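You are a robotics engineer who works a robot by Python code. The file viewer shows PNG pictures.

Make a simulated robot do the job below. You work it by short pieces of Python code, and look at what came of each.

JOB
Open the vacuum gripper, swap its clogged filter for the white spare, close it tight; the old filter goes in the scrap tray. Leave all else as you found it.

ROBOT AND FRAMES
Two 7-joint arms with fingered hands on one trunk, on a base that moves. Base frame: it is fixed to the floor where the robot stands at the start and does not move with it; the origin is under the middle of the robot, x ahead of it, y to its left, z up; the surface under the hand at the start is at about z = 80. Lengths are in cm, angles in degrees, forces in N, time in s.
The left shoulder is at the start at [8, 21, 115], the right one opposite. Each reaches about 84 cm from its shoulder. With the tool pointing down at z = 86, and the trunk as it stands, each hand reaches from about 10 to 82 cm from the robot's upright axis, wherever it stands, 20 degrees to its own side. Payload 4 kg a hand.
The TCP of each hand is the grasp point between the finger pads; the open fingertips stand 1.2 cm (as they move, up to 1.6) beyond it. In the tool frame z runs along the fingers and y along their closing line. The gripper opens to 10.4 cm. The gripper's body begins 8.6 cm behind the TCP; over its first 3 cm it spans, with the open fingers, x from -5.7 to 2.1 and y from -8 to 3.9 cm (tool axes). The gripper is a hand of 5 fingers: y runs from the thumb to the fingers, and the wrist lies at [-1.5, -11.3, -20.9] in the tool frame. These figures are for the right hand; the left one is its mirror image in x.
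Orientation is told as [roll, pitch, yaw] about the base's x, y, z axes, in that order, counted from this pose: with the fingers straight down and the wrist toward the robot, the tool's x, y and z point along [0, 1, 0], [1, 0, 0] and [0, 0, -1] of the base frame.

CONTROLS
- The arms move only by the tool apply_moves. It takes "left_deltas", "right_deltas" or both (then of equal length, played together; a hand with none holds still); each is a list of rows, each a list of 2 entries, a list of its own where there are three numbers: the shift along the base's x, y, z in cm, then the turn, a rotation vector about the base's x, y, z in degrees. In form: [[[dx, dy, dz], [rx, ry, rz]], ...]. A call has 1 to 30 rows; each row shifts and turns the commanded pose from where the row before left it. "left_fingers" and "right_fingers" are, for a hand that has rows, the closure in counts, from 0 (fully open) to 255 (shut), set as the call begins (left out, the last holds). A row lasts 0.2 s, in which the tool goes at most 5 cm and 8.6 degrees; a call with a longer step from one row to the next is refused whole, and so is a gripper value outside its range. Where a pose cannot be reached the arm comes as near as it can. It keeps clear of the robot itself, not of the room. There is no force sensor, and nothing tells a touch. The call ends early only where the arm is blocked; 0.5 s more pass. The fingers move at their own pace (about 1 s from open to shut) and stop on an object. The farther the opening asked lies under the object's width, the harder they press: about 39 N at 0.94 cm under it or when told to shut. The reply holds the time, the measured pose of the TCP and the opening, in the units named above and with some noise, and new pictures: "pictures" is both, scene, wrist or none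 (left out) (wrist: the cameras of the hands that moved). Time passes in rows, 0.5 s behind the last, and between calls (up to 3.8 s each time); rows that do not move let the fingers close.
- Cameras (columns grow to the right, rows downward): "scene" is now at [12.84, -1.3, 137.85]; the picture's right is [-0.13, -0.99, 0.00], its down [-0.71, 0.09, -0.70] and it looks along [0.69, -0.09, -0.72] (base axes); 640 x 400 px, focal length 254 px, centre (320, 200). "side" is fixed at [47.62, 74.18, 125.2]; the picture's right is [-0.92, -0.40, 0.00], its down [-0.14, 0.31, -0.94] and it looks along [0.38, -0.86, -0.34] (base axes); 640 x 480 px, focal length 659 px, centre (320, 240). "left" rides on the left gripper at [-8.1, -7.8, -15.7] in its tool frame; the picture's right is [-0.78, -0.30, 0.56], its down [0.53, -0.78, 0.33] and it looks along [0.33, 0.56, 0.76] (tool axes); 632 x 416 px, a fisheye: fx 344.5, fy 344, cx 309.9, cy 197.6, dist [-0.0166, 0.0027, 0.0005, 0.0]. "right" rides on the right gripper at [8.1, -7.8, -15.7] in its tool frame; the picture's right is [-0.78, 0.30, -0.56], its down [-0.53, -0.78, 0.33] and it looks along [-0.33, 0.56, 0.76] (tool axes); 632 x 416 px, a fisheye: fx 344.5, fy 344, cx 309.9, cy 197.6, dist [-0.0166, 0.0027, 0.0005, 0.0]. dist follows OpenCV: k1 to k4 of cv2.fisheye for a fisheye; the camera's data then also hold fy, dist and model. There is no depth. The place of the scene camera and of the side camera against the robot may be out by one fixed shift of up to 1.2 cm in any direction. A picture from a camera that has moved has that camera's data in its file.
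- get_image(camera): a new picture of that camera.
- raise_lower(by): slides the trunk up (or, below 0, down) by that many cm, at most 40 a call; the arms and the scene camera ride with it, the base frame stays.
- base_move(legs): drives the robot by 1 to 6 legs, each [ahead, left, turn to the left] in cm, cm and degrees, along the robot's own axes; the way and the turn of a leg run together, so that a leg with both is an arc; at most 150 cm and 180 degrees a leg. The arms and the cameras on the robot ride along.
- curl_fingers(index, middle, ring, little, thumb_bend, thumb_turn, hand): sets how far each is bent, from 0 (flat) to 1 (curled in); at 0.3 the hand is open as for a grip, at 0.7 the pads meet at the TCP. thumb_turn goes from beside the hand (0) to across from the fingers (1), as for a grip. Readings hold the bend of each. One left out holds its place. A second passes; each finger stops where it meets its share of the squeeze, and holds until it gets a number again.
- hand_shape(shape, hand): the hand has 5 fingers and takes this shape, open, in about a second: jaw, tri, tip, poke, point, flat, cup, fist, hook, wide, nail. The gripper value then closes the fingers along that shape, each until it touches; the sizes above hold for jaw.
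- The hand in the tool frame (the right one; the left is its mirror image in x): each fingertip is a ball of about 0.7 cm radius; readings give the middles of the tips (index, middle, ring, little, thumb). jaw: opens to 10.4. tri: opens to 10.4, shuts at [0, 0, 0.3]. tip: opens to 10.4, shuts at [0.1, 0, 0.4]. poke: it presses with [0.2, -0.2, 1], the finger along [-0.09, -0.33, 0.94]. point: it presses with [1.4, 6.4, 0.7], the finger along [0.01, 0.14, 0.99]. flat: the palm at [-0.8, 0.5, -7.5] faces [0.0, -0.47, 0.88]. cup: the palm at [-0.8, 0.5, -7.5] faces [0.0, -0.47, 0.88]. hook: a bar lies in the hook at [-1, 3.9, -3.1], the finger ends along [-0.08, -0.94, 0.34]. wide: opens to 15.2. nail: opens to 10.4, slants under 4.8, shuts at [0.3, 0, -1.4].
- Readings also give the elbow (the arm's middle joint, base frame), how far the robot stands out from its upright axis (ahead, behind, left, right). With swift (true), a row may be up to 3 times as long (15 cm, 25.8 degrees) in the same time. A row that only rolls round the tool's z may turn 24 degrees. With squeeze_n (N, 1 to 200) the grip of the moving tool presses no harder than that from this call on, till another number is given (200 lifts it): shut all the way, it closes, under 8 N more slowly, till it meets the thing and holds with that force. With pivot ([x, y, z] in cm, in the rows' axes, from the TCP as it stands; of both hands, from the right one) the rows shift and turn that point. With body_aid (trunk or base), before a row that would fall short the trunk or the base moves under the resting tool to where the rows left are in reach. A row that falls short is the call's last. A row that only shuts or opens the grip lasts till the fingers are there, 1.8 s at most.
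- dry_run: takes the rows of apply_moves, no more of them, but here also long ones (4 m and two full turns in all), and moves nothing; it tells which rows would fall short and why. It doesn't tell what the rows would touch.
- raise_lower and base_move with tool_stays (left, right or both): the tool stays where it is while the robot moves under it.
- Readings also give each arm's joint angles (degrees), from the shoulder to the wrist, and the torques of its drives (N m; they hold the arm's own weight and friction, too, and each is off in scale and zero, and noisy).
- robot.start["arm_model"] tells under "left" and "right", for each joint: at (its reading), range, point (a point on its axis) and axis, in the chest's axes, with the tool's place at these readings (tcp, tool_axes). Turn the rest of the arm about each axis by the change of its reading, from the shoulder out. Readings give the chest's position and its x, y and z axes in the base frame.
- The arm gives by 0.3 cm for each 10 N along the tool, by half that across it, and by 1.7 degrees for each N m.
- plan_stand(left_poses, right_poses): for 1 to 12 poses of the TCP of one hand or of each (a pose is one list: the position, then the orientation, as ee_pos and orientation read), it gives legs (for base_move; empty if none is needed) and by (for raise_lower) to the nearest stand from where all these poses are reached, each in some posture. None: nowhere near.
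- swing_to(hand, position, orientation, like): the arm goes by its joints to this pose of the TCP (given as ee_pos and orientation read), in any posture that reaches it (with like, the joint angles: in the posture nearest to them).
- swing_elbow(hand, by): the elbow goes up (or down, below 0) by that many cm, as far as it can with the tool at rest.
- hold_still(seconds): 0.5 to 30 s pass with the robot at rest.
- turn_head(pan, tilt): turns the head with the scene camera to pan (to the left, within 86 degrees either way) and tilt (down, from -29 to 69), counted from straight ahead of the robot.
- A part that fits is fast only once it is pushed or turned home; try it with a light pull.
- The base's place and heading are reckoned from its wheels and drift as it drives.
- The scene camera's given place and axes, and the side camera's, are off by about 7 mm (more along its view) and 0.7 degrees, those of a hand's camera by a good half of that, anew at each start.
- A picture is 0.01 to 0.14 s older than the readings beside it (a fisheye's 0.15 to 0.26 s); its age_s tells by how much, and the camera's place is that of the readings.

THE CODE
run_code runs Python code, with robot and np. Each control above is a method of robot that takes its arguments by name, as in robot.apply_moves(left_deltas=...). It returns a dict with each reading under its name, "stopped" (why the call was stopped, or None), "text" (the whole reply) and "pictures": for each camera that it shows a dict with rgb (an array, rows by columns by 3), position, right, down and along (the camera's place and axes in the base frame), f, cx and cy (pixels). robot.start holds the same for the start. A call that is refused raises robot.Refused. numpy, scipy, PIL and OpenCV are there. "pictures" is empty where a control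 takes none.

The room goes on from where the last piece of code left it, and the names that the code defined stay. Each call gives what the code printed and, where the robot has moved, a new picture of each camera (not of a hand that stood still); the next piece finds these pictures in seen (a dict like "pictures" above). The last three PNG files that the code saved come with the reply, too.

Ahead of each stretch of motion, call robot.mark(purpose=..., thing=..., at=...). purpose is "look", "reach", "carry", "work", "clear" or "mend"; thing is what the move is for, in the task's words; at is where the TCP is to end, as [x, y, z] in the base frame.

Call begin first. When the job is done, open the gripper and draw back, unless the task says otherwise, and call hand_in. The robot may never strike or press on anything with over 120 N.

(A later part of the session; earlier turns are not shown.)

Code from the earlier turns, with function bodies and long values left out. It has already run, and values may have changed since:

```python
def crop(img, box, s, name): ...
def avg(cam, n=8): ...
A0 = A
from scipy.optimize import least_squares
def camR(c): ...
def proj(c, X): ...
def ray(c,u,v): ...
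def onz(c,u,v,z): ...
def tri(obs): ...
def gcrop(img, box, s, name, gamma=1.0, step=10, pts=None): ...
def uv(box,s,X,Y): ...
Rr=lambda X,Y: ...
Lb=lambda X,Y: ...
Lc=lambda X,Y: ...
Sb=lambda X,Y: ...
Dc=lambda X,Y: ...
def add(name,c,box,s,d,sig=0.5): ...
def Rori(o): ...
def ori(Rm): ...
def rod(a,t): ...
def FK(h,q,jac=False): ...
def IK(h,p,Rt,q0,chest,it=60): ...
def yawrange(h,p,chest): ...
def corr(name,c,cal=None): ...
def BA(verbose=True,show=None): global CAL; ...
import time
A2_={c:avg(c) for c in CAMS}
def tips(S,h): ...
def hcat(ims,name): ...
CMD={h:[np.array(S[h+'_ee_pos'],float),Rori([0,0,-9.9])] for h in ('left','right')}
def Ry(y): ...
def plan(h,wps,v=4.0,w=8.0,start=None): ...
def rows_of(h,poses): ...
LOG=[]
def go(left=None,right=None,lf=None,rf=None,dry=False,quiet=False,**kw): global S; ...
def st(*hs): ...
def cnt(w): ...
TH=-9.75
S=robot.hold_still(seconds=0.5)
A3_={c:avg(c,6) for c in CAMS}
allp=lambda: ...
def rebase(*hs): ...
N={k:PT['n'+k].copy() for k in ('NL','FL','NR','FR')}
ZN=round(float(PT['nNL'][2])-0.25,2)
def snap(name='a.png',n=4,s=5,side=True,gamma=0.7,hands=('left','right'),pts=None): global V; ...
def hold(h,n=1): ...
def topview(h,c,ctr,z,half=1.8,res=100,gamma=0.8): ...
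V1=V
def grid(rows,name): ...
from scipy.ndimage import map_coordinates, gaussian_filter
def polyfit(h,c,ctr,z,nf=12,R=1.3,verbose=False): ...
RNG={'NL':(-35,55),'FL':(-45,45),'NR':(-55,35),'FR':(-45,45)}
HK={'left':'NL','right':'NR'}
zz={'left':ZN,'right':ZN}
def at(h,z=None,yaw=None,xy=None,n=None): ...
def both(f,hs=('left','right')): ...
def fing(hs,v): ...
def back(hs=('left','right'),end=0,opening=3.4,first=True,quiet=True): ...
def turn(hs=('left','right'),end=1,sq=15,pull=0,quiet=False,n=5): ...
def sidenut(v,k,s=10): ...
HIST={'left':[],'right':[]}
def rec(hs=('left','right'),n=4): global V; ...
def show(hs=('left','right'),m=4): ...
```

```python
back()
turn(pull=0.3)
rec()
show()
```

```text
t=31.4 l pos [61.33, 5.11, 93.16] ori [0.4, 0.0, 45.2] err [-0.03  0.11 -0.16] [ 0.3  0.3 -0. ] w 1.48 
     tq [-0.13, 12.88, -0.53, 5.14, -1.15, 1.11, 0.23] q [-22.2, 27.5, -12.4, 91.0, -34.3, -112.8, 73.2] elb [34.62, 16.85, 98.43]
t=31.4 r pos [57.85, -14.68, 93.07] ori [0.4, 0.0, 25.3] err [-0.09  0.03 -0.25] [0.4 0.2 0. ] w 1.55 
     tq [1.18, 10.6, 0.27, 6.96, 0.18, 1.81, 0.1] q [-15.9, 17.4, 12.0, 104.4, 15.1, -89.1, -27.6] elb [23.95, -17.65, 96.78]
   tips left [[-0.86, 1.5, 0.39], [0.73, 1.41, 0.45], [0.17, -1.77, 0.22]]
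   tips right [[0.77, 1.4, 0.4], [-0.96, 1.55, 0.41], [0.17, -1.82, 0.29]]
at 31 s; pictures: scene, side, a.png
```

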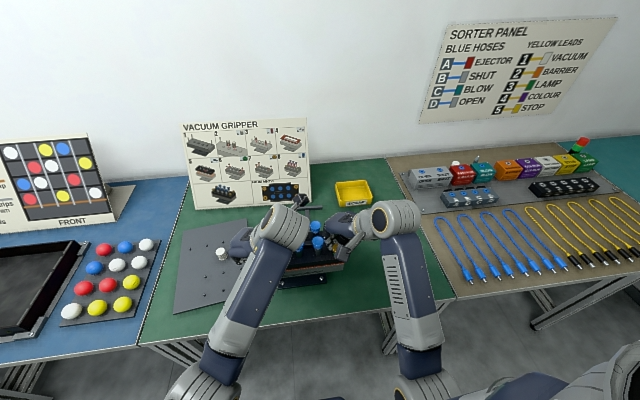

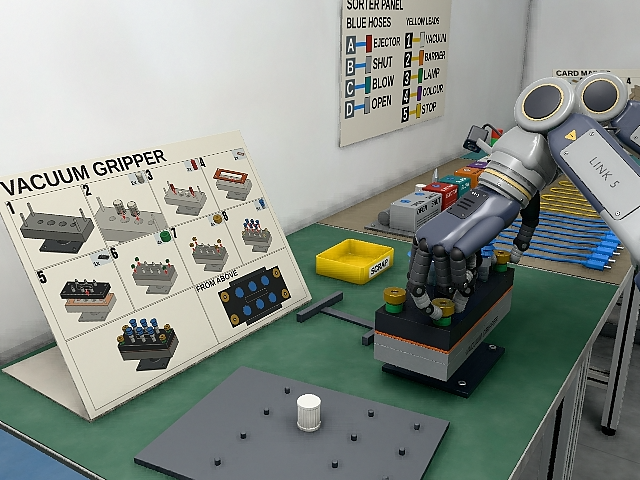

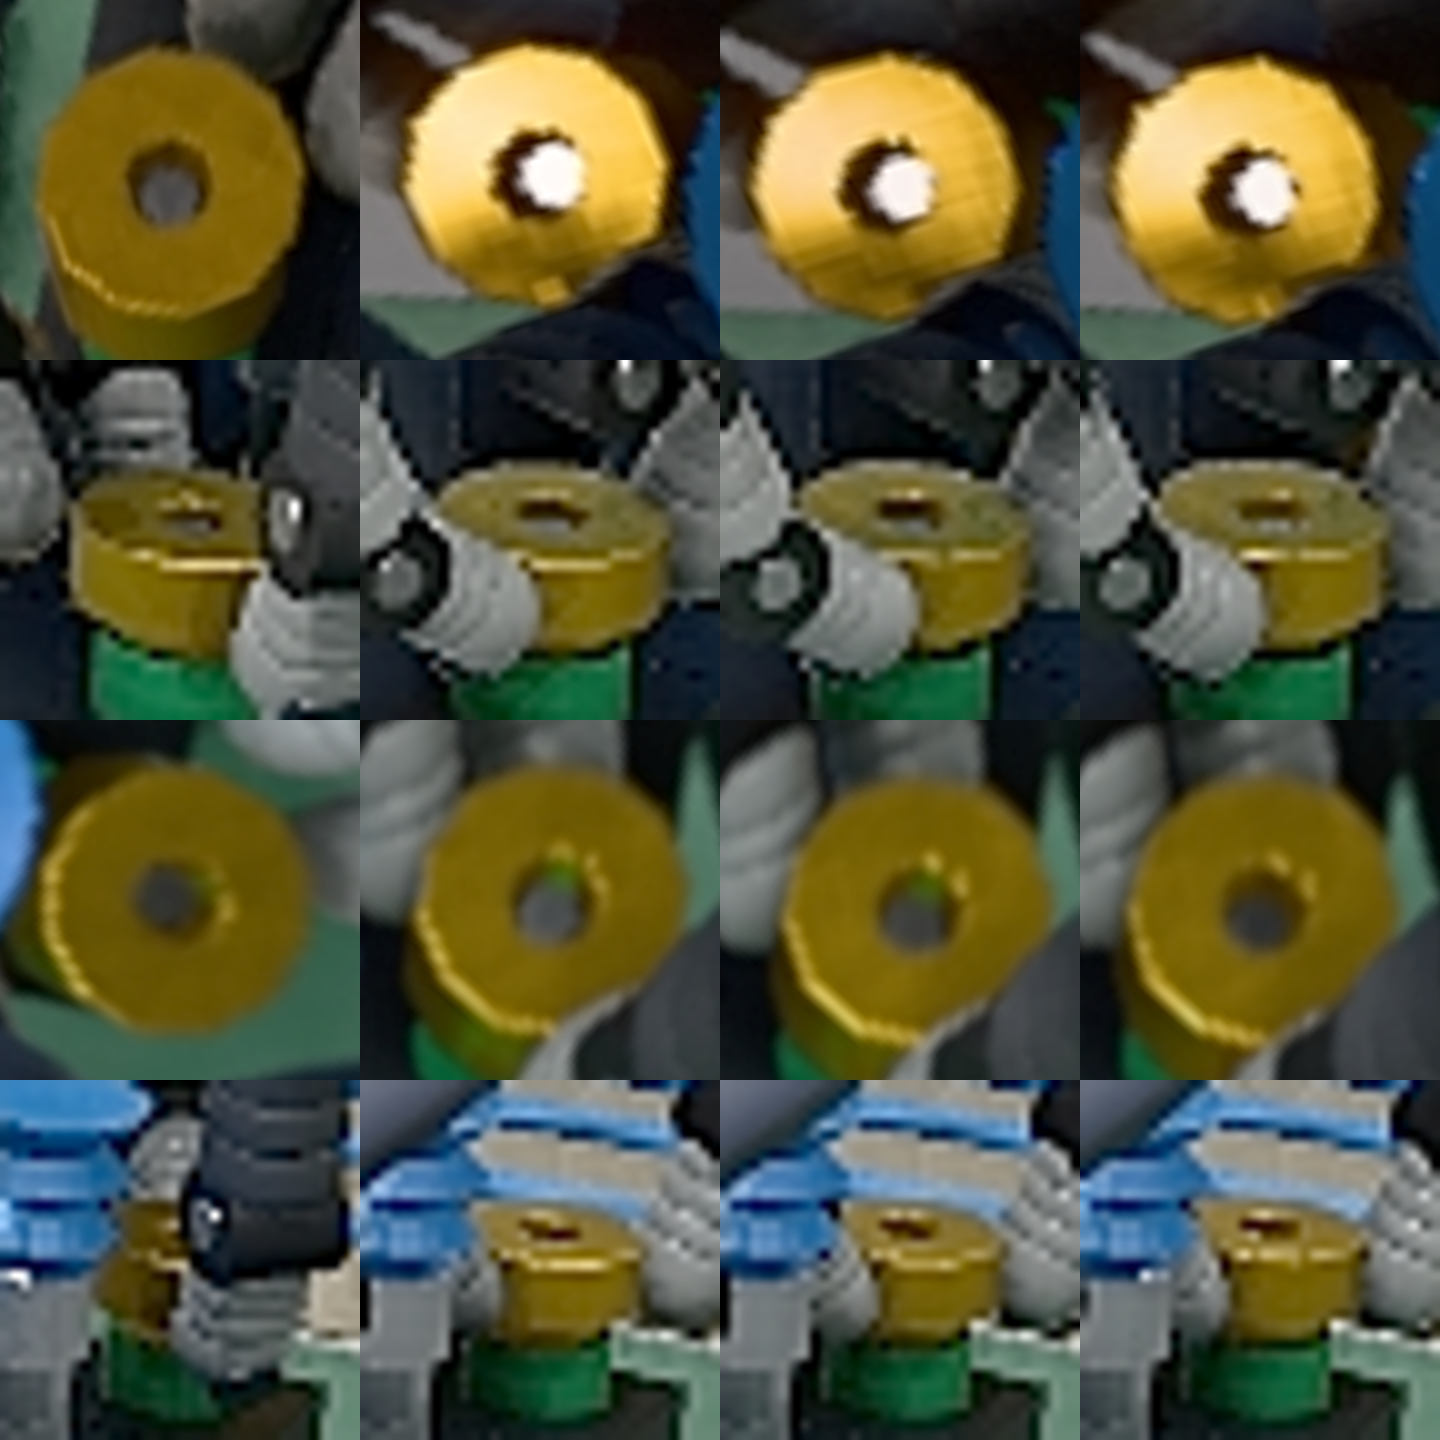

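```python
NST={'NL':4,'NR':4,'FL':0,'FR':0}
def zerr(h): return S[h+'_ee_pos'][2]-CMD[h][0][2]
for i in range(3):
    back()
    turn(pull=0.35)
    for h in HK: NST[HK[h]]+=1
    rec()
    if max(zerr('left'),zerr('right'))>-0.08: break
print(NST)
show()
```

```text
t=36.3 l pos [61.3, 5.13, 93.04] ori [-0.1, 0.2, 45.6] err [-0.06  0.13 -0.33] [-0.2  0.1  0.4] w 1.44 
     tq [-0.22, 12.29, -0.61, 5.17, -1.3, 1.02, 0.23] q [-22.6, 27.3, -11.8, 91.2, -34.6, -112.6, 73.3] elb [34.38, 16.47, 98.55]
t=36.3 r pos [58.0, -14.62, 93.15] ori [0.1, 0.5, 25.4] err [ 0.06  0.09 -0.22] [-0.1  0.5  0.1] w 1.64 
     tq [1.37, 10.24, 0.67, 6.87, 0.08, 1.62, 0.1] q [-14.6, 17.6, 10.1, 104.2, 15.0, -89.4, -27.1] elb [23.69, -18.11, 96.83]
   tips left [[-0.9, 1.49, 0.53], [0.91, 1.26, 0.39], [0.12, -1.8, 0.27]]
   tips right [[0.86, 1.44, 0.36], [-0.9, 1.56, 0.42], [0.05, -1.86, 0.35]]
t=41.1 l pos [61.23, 5.1, 93.0] ori [0.2, -0.3, 45.5] err [-0.13  0.1  -0.37] [ 0.4 -0.1  0.3] w 1.55 
     tq [-0.25, 12.78, -0.53, 5.63, -1.5, 1.14, 0.26] q [-23.0, 27.1, -11.5, 91.1, -35.1, -112.4, 73.4] elb [34.05, 16.37, 98.31]
t=41.1 r pos [57.91, -14.68, 93.04] ori [0.1, 0.2, 25.2] err [-0.03  0.03 -0.33] [ 0.   0.2 -0.1] w 1.61 
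     tq [1.39, 9.66, 0.47, 6.31, -0.05, 1.19, 0.12] q [-15.4, 17.5, 11.0, 104.3, 14.7, -89.1, -27.0] elb [23.99, -17.68, 96.77]
   tips left [[-0.82, 1.56, 0.43], [0.8, 1.38, 0.42], [0.11, -1.83, 0.3]]
   tips right [[0.85, 1.37, 0.39], [-0.92, 1.52, 0.43], [0.09, -1.86, 0.28]]
t=46.8 l pos [61.25, 5.12, 93.12] ori [0.0, 0.3, 45.2] err [-0.11  0.12 -0.25] [-0.2  0.2 -0. ] w 1.71 
     tq [0.04, 12.27, -0.37, 5.62, -1.83, 1.14, 0.35] q [-21.5, 27.4, -13.1, 91.1, -33.8, -112.7, 73.5] elb [34.46, 16.97, 98.33]
t=46.8 r pos [57.91, -14.58, 93.07] ori [0.1, 0.4, 25.2] err [-0.03  0.13 -0.3 ] [-0.1  0.4 -0.1] w 1.74 
     tq [1.29, 9.84, 0.53, 6.53, -0.05, 1.34, 0.08] q [-14.1, 17.6, 9.5, 104.2, 15.2, -89.1, -26.7] elb [23.99, -18.21, 96.88]
   tips left [[-0.91, 1.51, 0.44], [0.88, 1.39, 0.33], [0.12, -1.8, 0.29]]
   tips right [[0.77, 1.39, 0.38], [-0.95, 1.43, 0.4], [0.16, -1.82, 0.35]]
{'NL': 7, 'NR': 7, 'FL': 0, 'FR': 0}
at 47 s; pictures: scene, side, a.png
```

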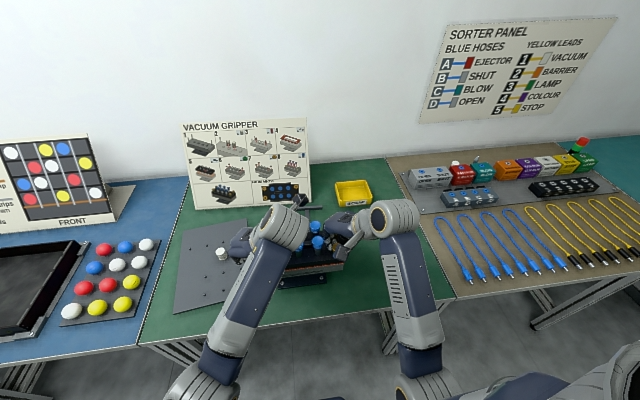

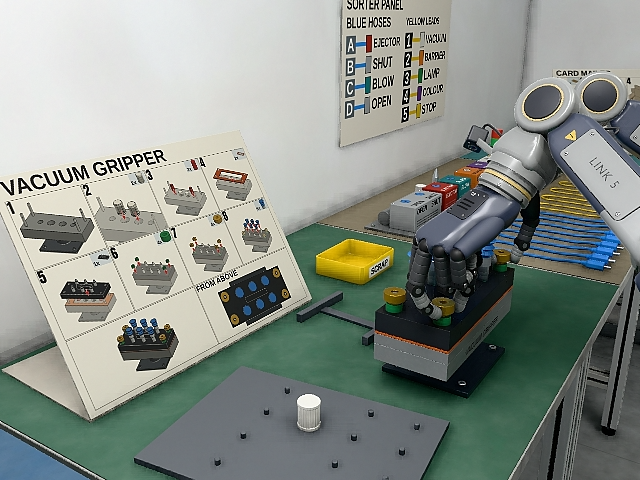

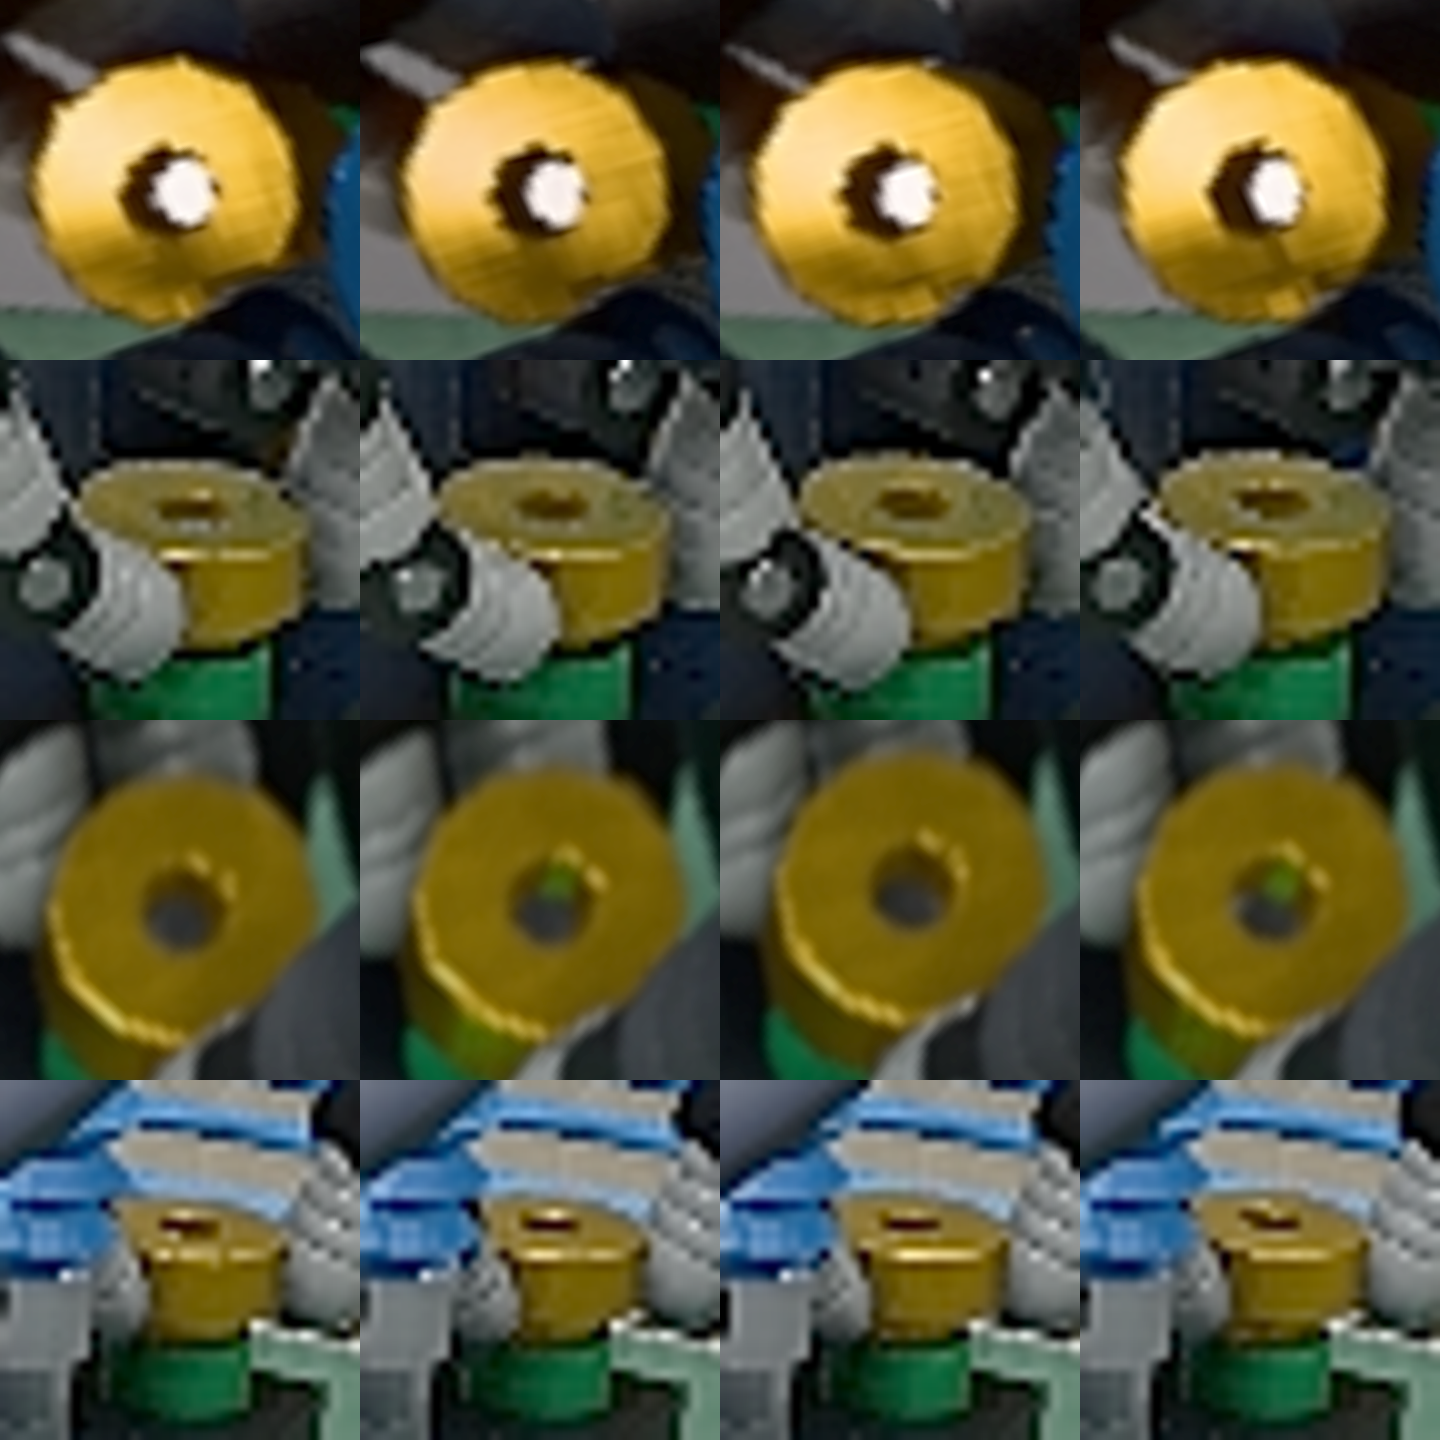

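```python
def unscrew(hs,maxn,pull=0.33,sq=15,first=True):
    for i in range(maxn):
        for h in hs: zz[h]=ZN+0.025*NST[HK[h]]
        if first or i>0: back(hs)
        go(**both(lambda h:hold(h)+plan(h,[at(h,z=zz[h]+pull,yaw=RNG[HK[h]][1],n=5)]),hs),**fing(hs,255),squeeze_n=sq,quiet=True)
        for h in hs: NST[HK[h]]+=1
        print(S['t'],[(HK[h],NST[HK[h]],round(zerr(h),2),S[h+'_grip_width'],S[h+'_joint torques'][1],S[h+'_joint torques'][3]) for h in hs])
        rec(hs,2)
        if S['stopped'] or max(zerr(h) for h in hs)>-0.08: break
unscrew(('left','right'),3)
show()
```

```text
52.0 [('NL', 8, np.float64(-0.25), 1.7, 12.88, 5.15), ('NR', 8, np.float64(-0.28), 1.69, 10.15, 6.15)]
57.0 [('NL', 9, np.float64(-0.13), 1.58, 12.82, 5.19), ('NR', 9, np.float64(-0.19), 1.69, 10.68, 6.72)]
62.2 [('NL', 10, np.float64(-0.15), 1.83, 13.19, 5.36), ('NR', 10, np.float64(-0.14), 1.61, 11.79, 6.44)]
at 62 s; pictures: scene, side, a.png
```

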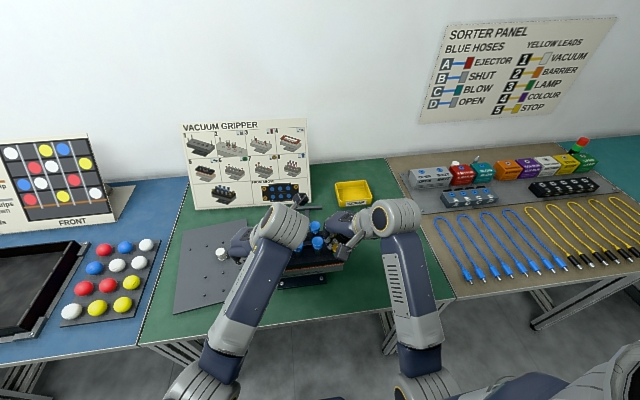

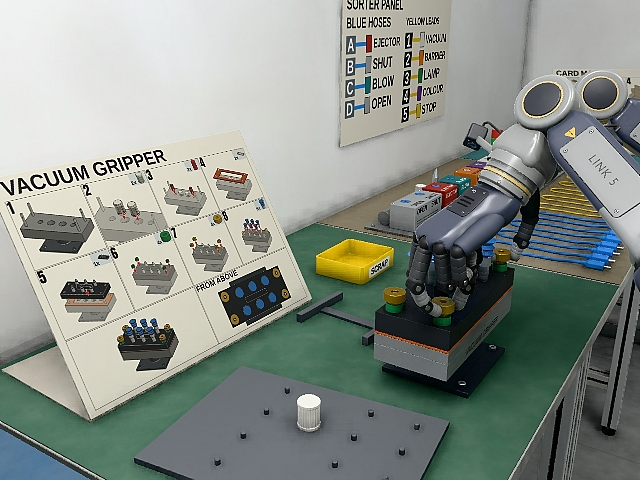

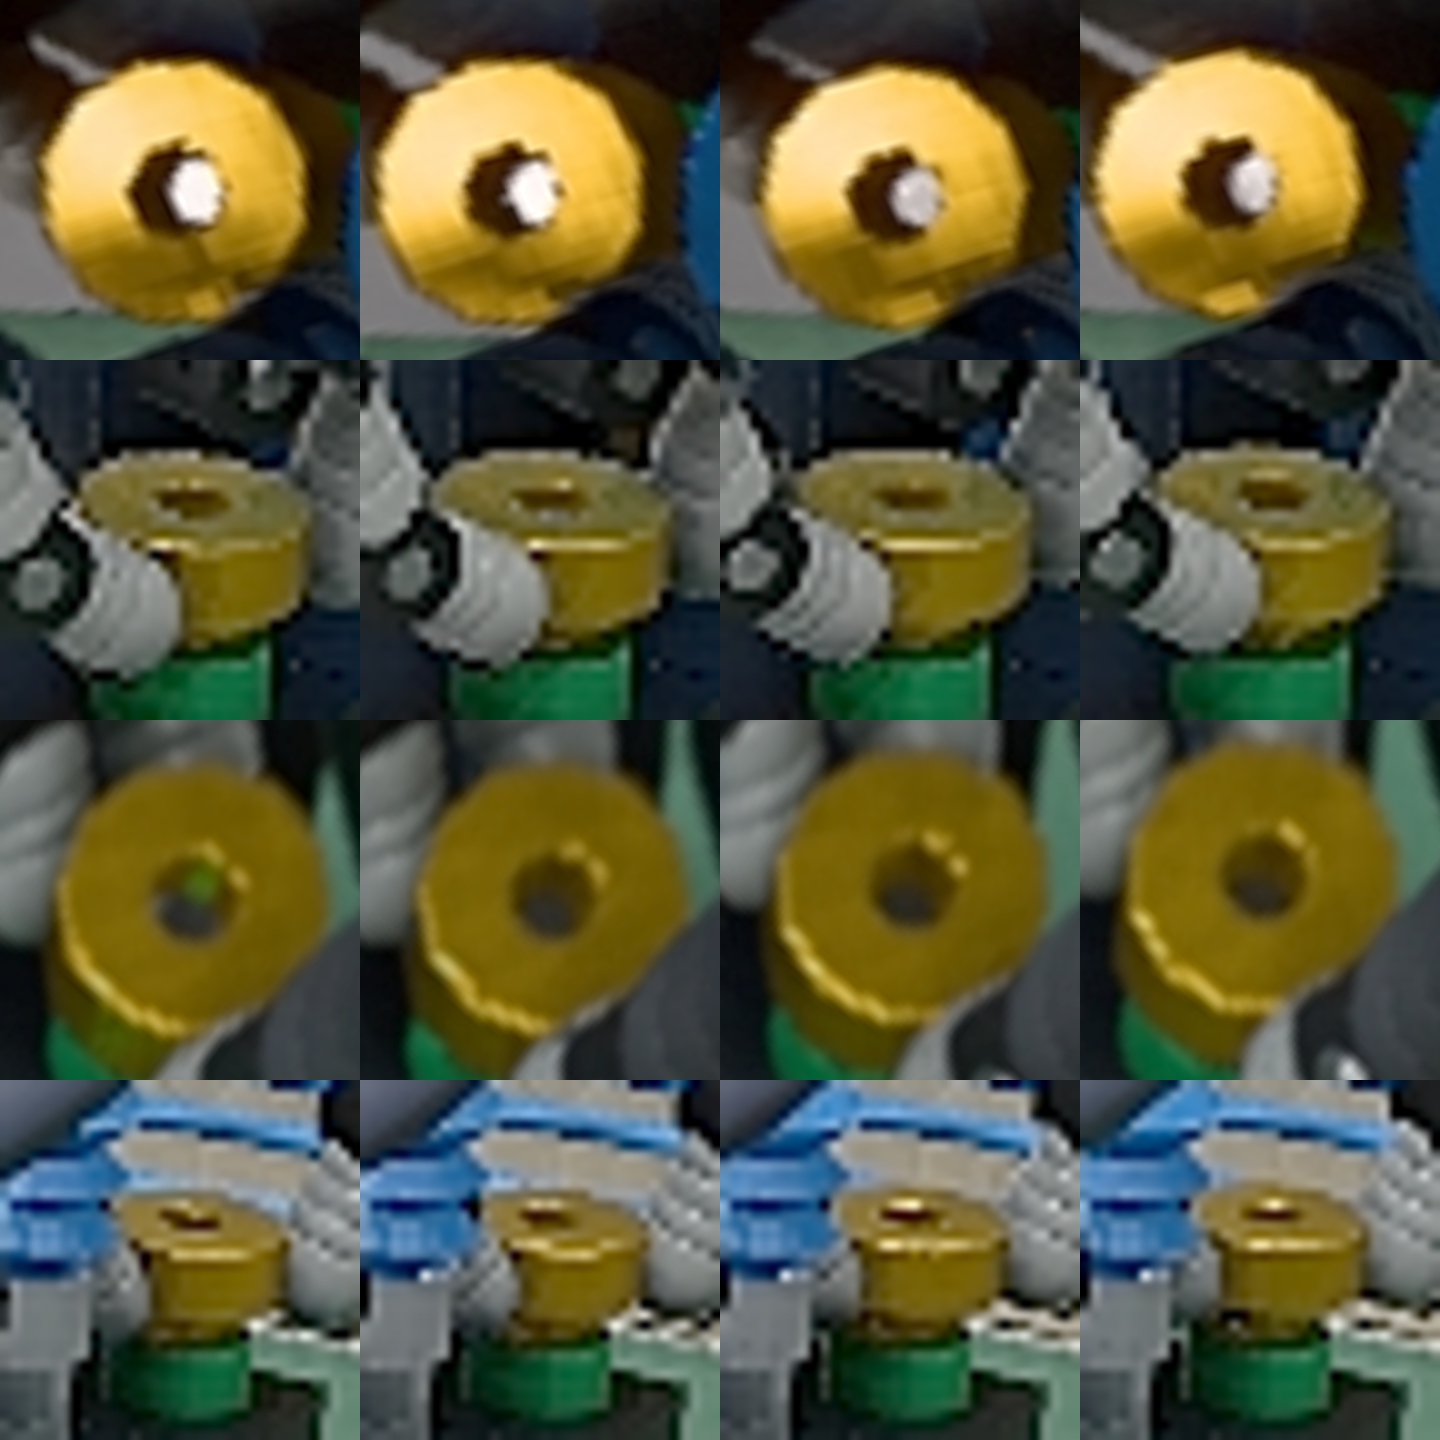

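```python
for l in LOG[-14:]: print(l['t'],l['left_ee_pos'],l['left_orientation'],l['right_ee_pos'],l['right_orientation'],l['chest position'])
unscrew(('left','right'),3)
show()
```

```text
28.7 [61.33, 5.07, 92.98] [0.0, -0.2, -44.7] [58.07, -14.75, 92.94] [0.0, 0.2, -64.9] [12.61, 3.43, 126.03]
31.4 [61.33, 5.11, 93.16] [0.4, 0.0, 45.2] [57.85, -14.68, 93.07] [0.4, 0.0, 25.3] [12.63, 3.42, 126.01]
34.0 [61.37, 5.1, 93.25] [-0.1, 0.0, -44.7] [57.98, -14.56, 92.96] [0.1, -0.2, -65.0] [12.57, 3.4, 126.03]
36.3 [61.3, 5.13, 93.04] [-0.1, 0.2, 45.6] [58.0, -14.62, 93.15] [0.1, 0.5, 25.4] [12.63, 3.41, 126.01]
38.8 [61.47, 5.08, 92.96] [0.2, -0.1, -44.7] [58.2, -14.84, 92.87] [-0.1, -0.2, -64.7] [12.86, 3.37, 125.98]
41.1 [61.23, 5.1, 93.0] [0.2, -0.3, 45.5] [57.91, -14.68, 93.04] [0.1, 0.2, 25.2] [12.84, 3.4, 125.94]
44.2 [61.32, 4.99, 92.89] [-0.1, -0.1, -44.7] [58.03, -14.82, 92.95] [0.1, 0.0, -64.9] [12.83, 3.43, 125.96]
46.8 [61.25, 5.12, 93.12] [0.0, 0.3, 45.2] [57.91, -14.58, 93.07] [0.1, 0.4, 25.2] [12.74, 3.34, 125.88]
49.5 [61.23, 4.99, 93.17] [0.1, -0.1, -44.7] [58.01, -14.75, 93.05] [0.2, 0.0, -64.9] [12.74, 3.33, 125.93]
52.0 [61.33, 4.99, 93.27] [0.0, 0.1, 45.4] [57.93, -14.61, 93.24] [-0.2, -0.1, 25.5] [12.78, 3.32, 125.92]
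54.6 [61.27, 4.88, 93.21] [-0.1, -0.2, -44.7] [57.96, -14.89, 93.31] [0.1, 0.0, -65.0] [12.74, 3.32, 125.93]
57.0 [61.27, 5.09, 93.42] [0.0, 0.1, 45.4] [58.01, -14.76, 93.36] [0.1, 0.0, 25.4] [12.93, 3.29, 125.99]
59.7 [61.3, 5.04, 93.41] [0.3, 0.0, -44.8] [57.91, -14.8, 93.28] [0.0, 0.0, -65.1] [12.7, 3.38, 126.12]
62.2 [61.28, 4.95, 93.42] [0.1, 0.2, 45.5] [58.03, -14.72, 93.43] [0.3, 0.0, 25.5] [12.7, 3.32, 126.08]
67.3 [('NL', 11, np.float64(-0.07), 1.92, 13.01, 5.33), ('NR', 11, np.float64(-0.15), 1.73, 10.83, 6.44)]
at 67 s; pictures: scene, side, a.png
```

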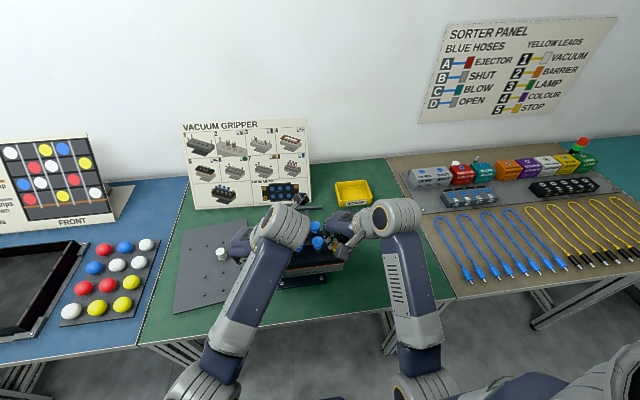

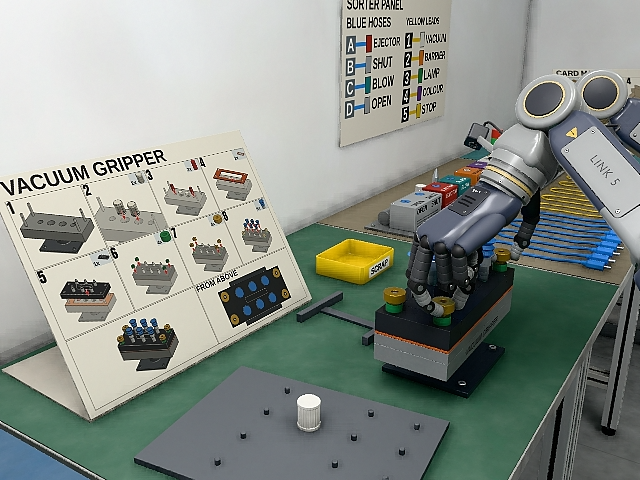

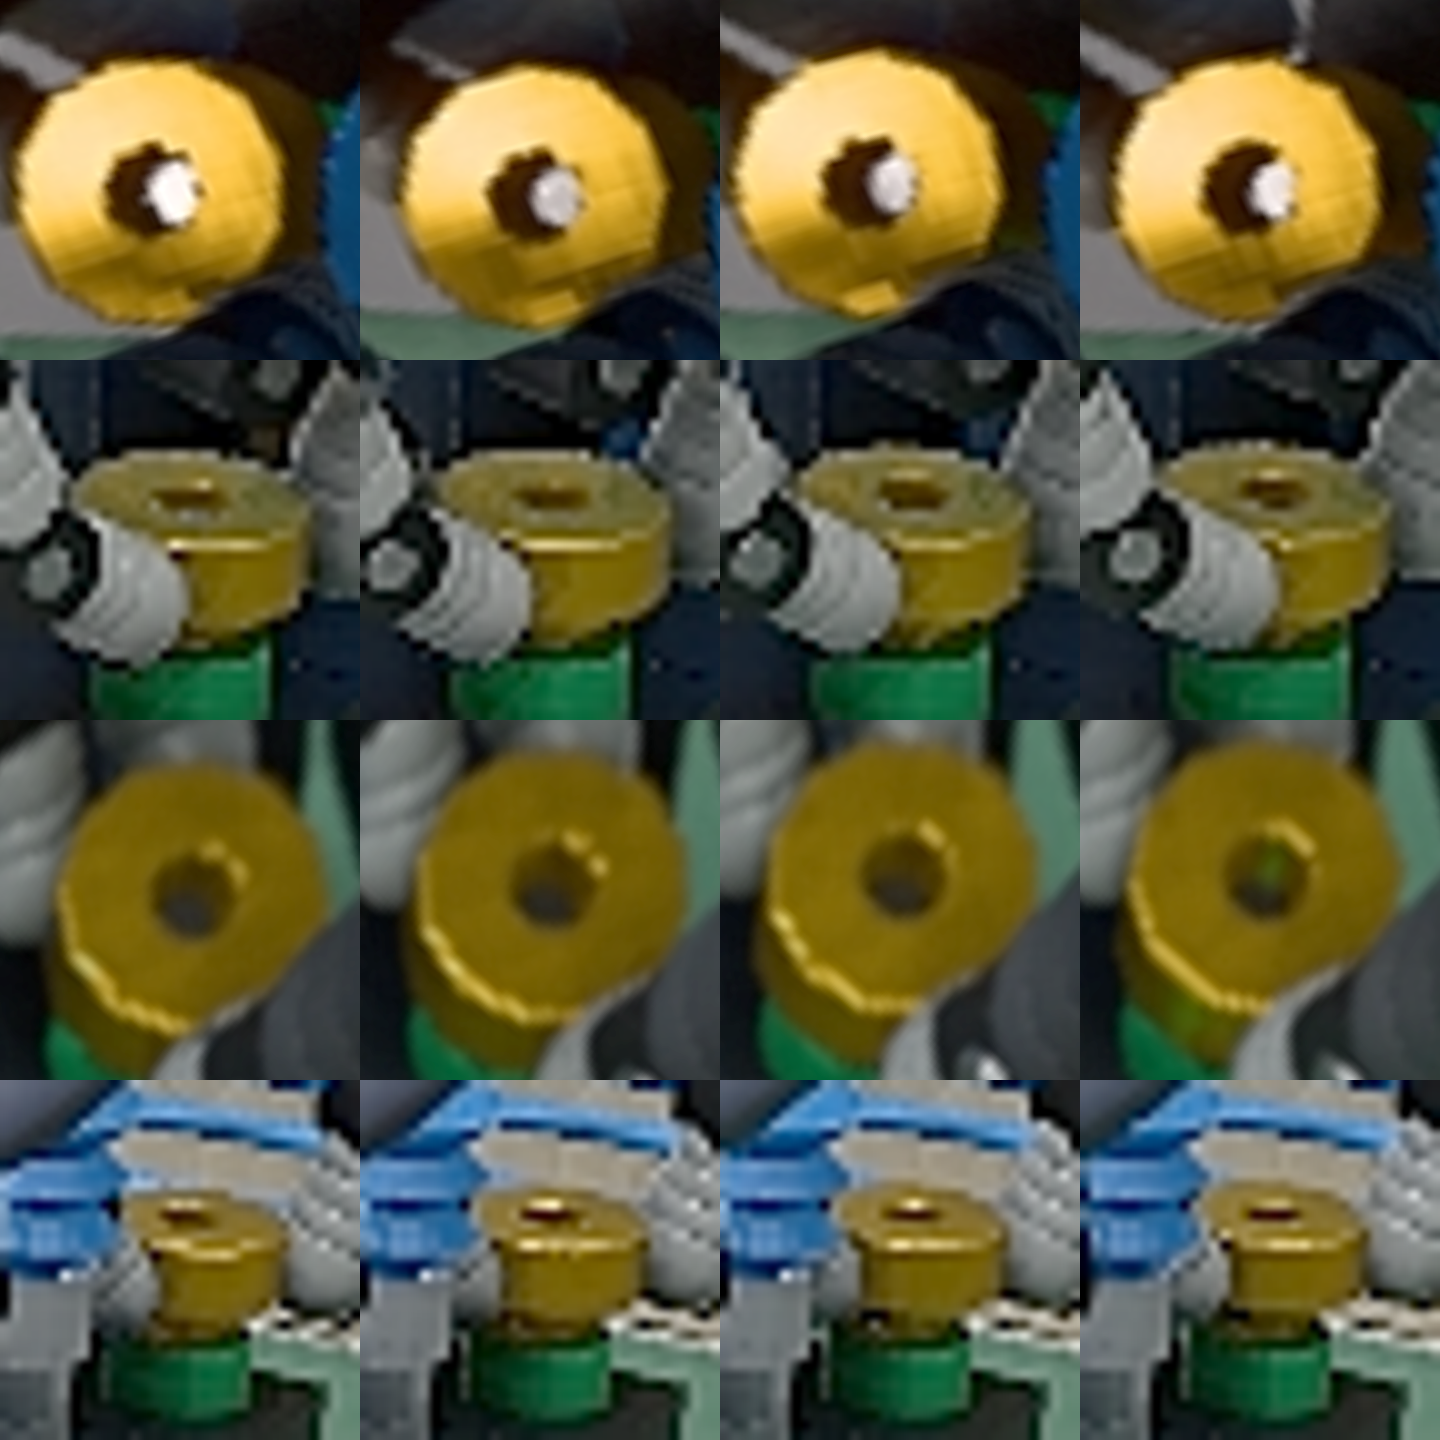

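```python
THR={'NL':11.0,'NR':8.9}
def unscrew(hs,maxn,pull=0.3,sq=15,first=True):
    for i in range(maxn):
        for h in hs: zz[h]=ZN+0.025*NST[HK[h]]
        if first or i>0: back(hs)
        go(**both(lambda h:hold(h)+plan(h,[at(h,z=zz[h]+pull,yaw=RNG[HK[h]][1],n=5)]),hs),**fing(hs,255),squeeze_n=sq,quiet=True)
        for h in hs: NST[HK[h]]+=1
        print(S['t'],[(HK[h],NST[HK[h]],round(float(zerr(h)),2),S[h+'_grip_width'],S[h+'_joint torques'][1],S[h+'_joint torques'][3]) for h in hs])
        rec(hs,2)
        if S['stopped'] or any(S[h+'_joint torques'][1]<THR.get(HK[h],0) for h in hs): break
unscrew(('left','right'),3)
show()
```

```text
72.5 [('NL', 12, -0.28, 1.85, 13.52, 5.02), ('NR', 12, -0.22, 1.7, 9.92, 6.65)]
78.2 [('NL', 13, -0.18, 1.77, 12.36, 5.01), ('NR', 13, -0.37, 1.63, 10.37, 6.57)]
83.4 [('NL', 14, -0.2, 1.88, 13.35, 5.29), ('NR', 14, -0.38, 1.5, 10.72, 5.94)]
at 83 s; pictures: scene, side, a.png
```

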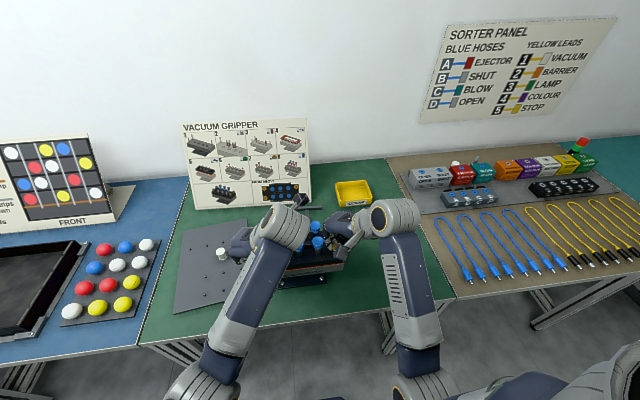

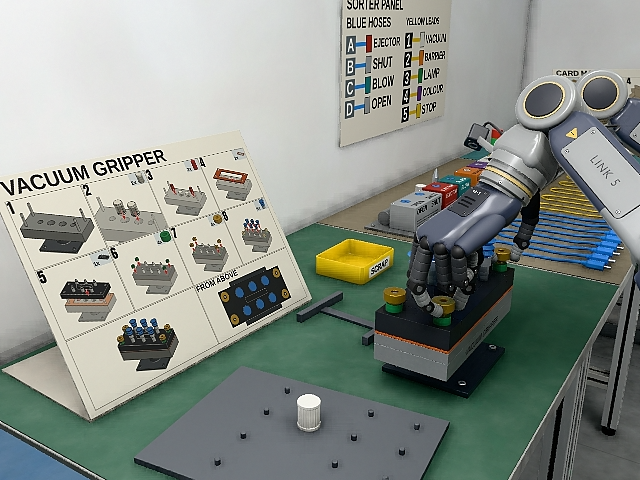

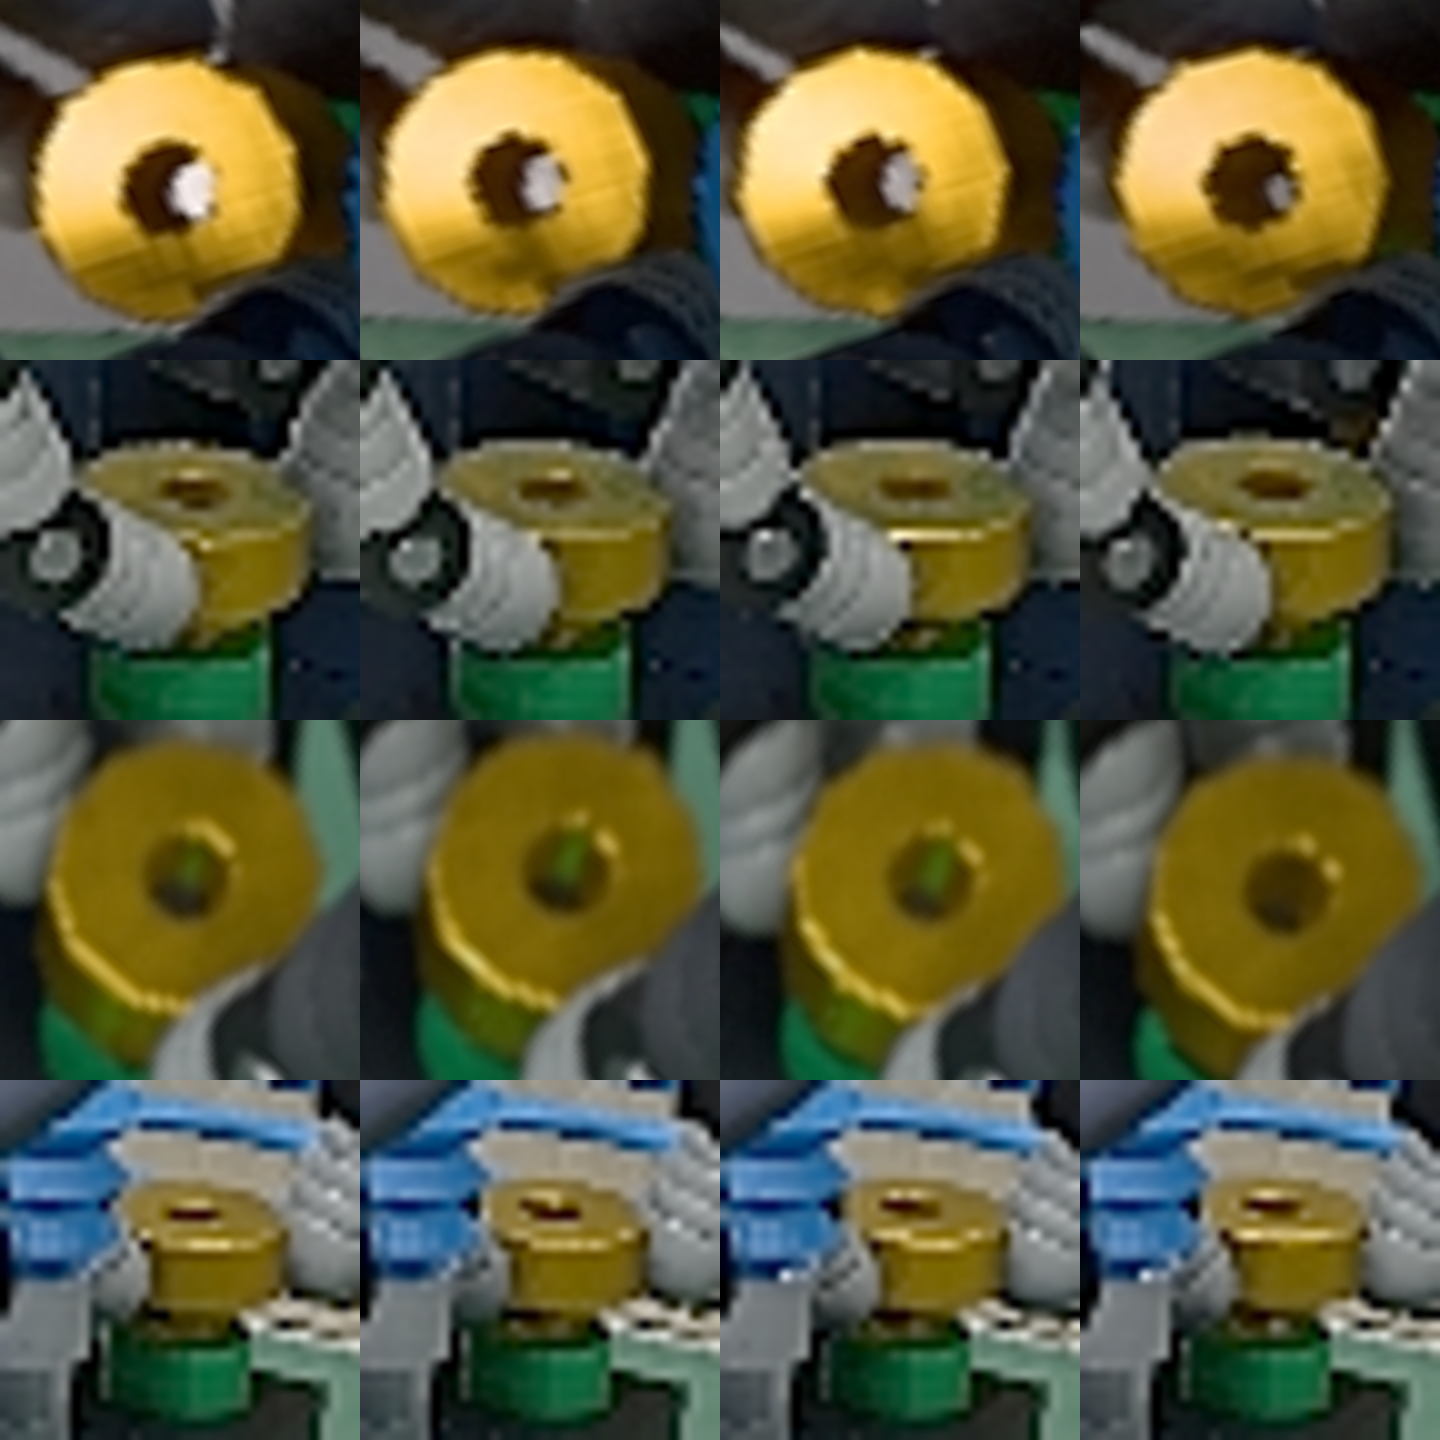

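```python
t0=time.time()
unscrew(('left','right'),4)
show(); print(time.time()-t0)
```

```text
88.2 [('NL', 15, -0.14, 1.8, 13.1, 5.23), ('NR', 15, -0.43, 1.74, 10.78, 5.86)]
92.9 [('NL', 16, 0.02, 1.95, 10.51, 3.59), ('NR', 16, -0.01, 1.63, 9.45, 4.59)]
15.981038331985474
at 93 s; pictures: scene, left, side, a.png
```

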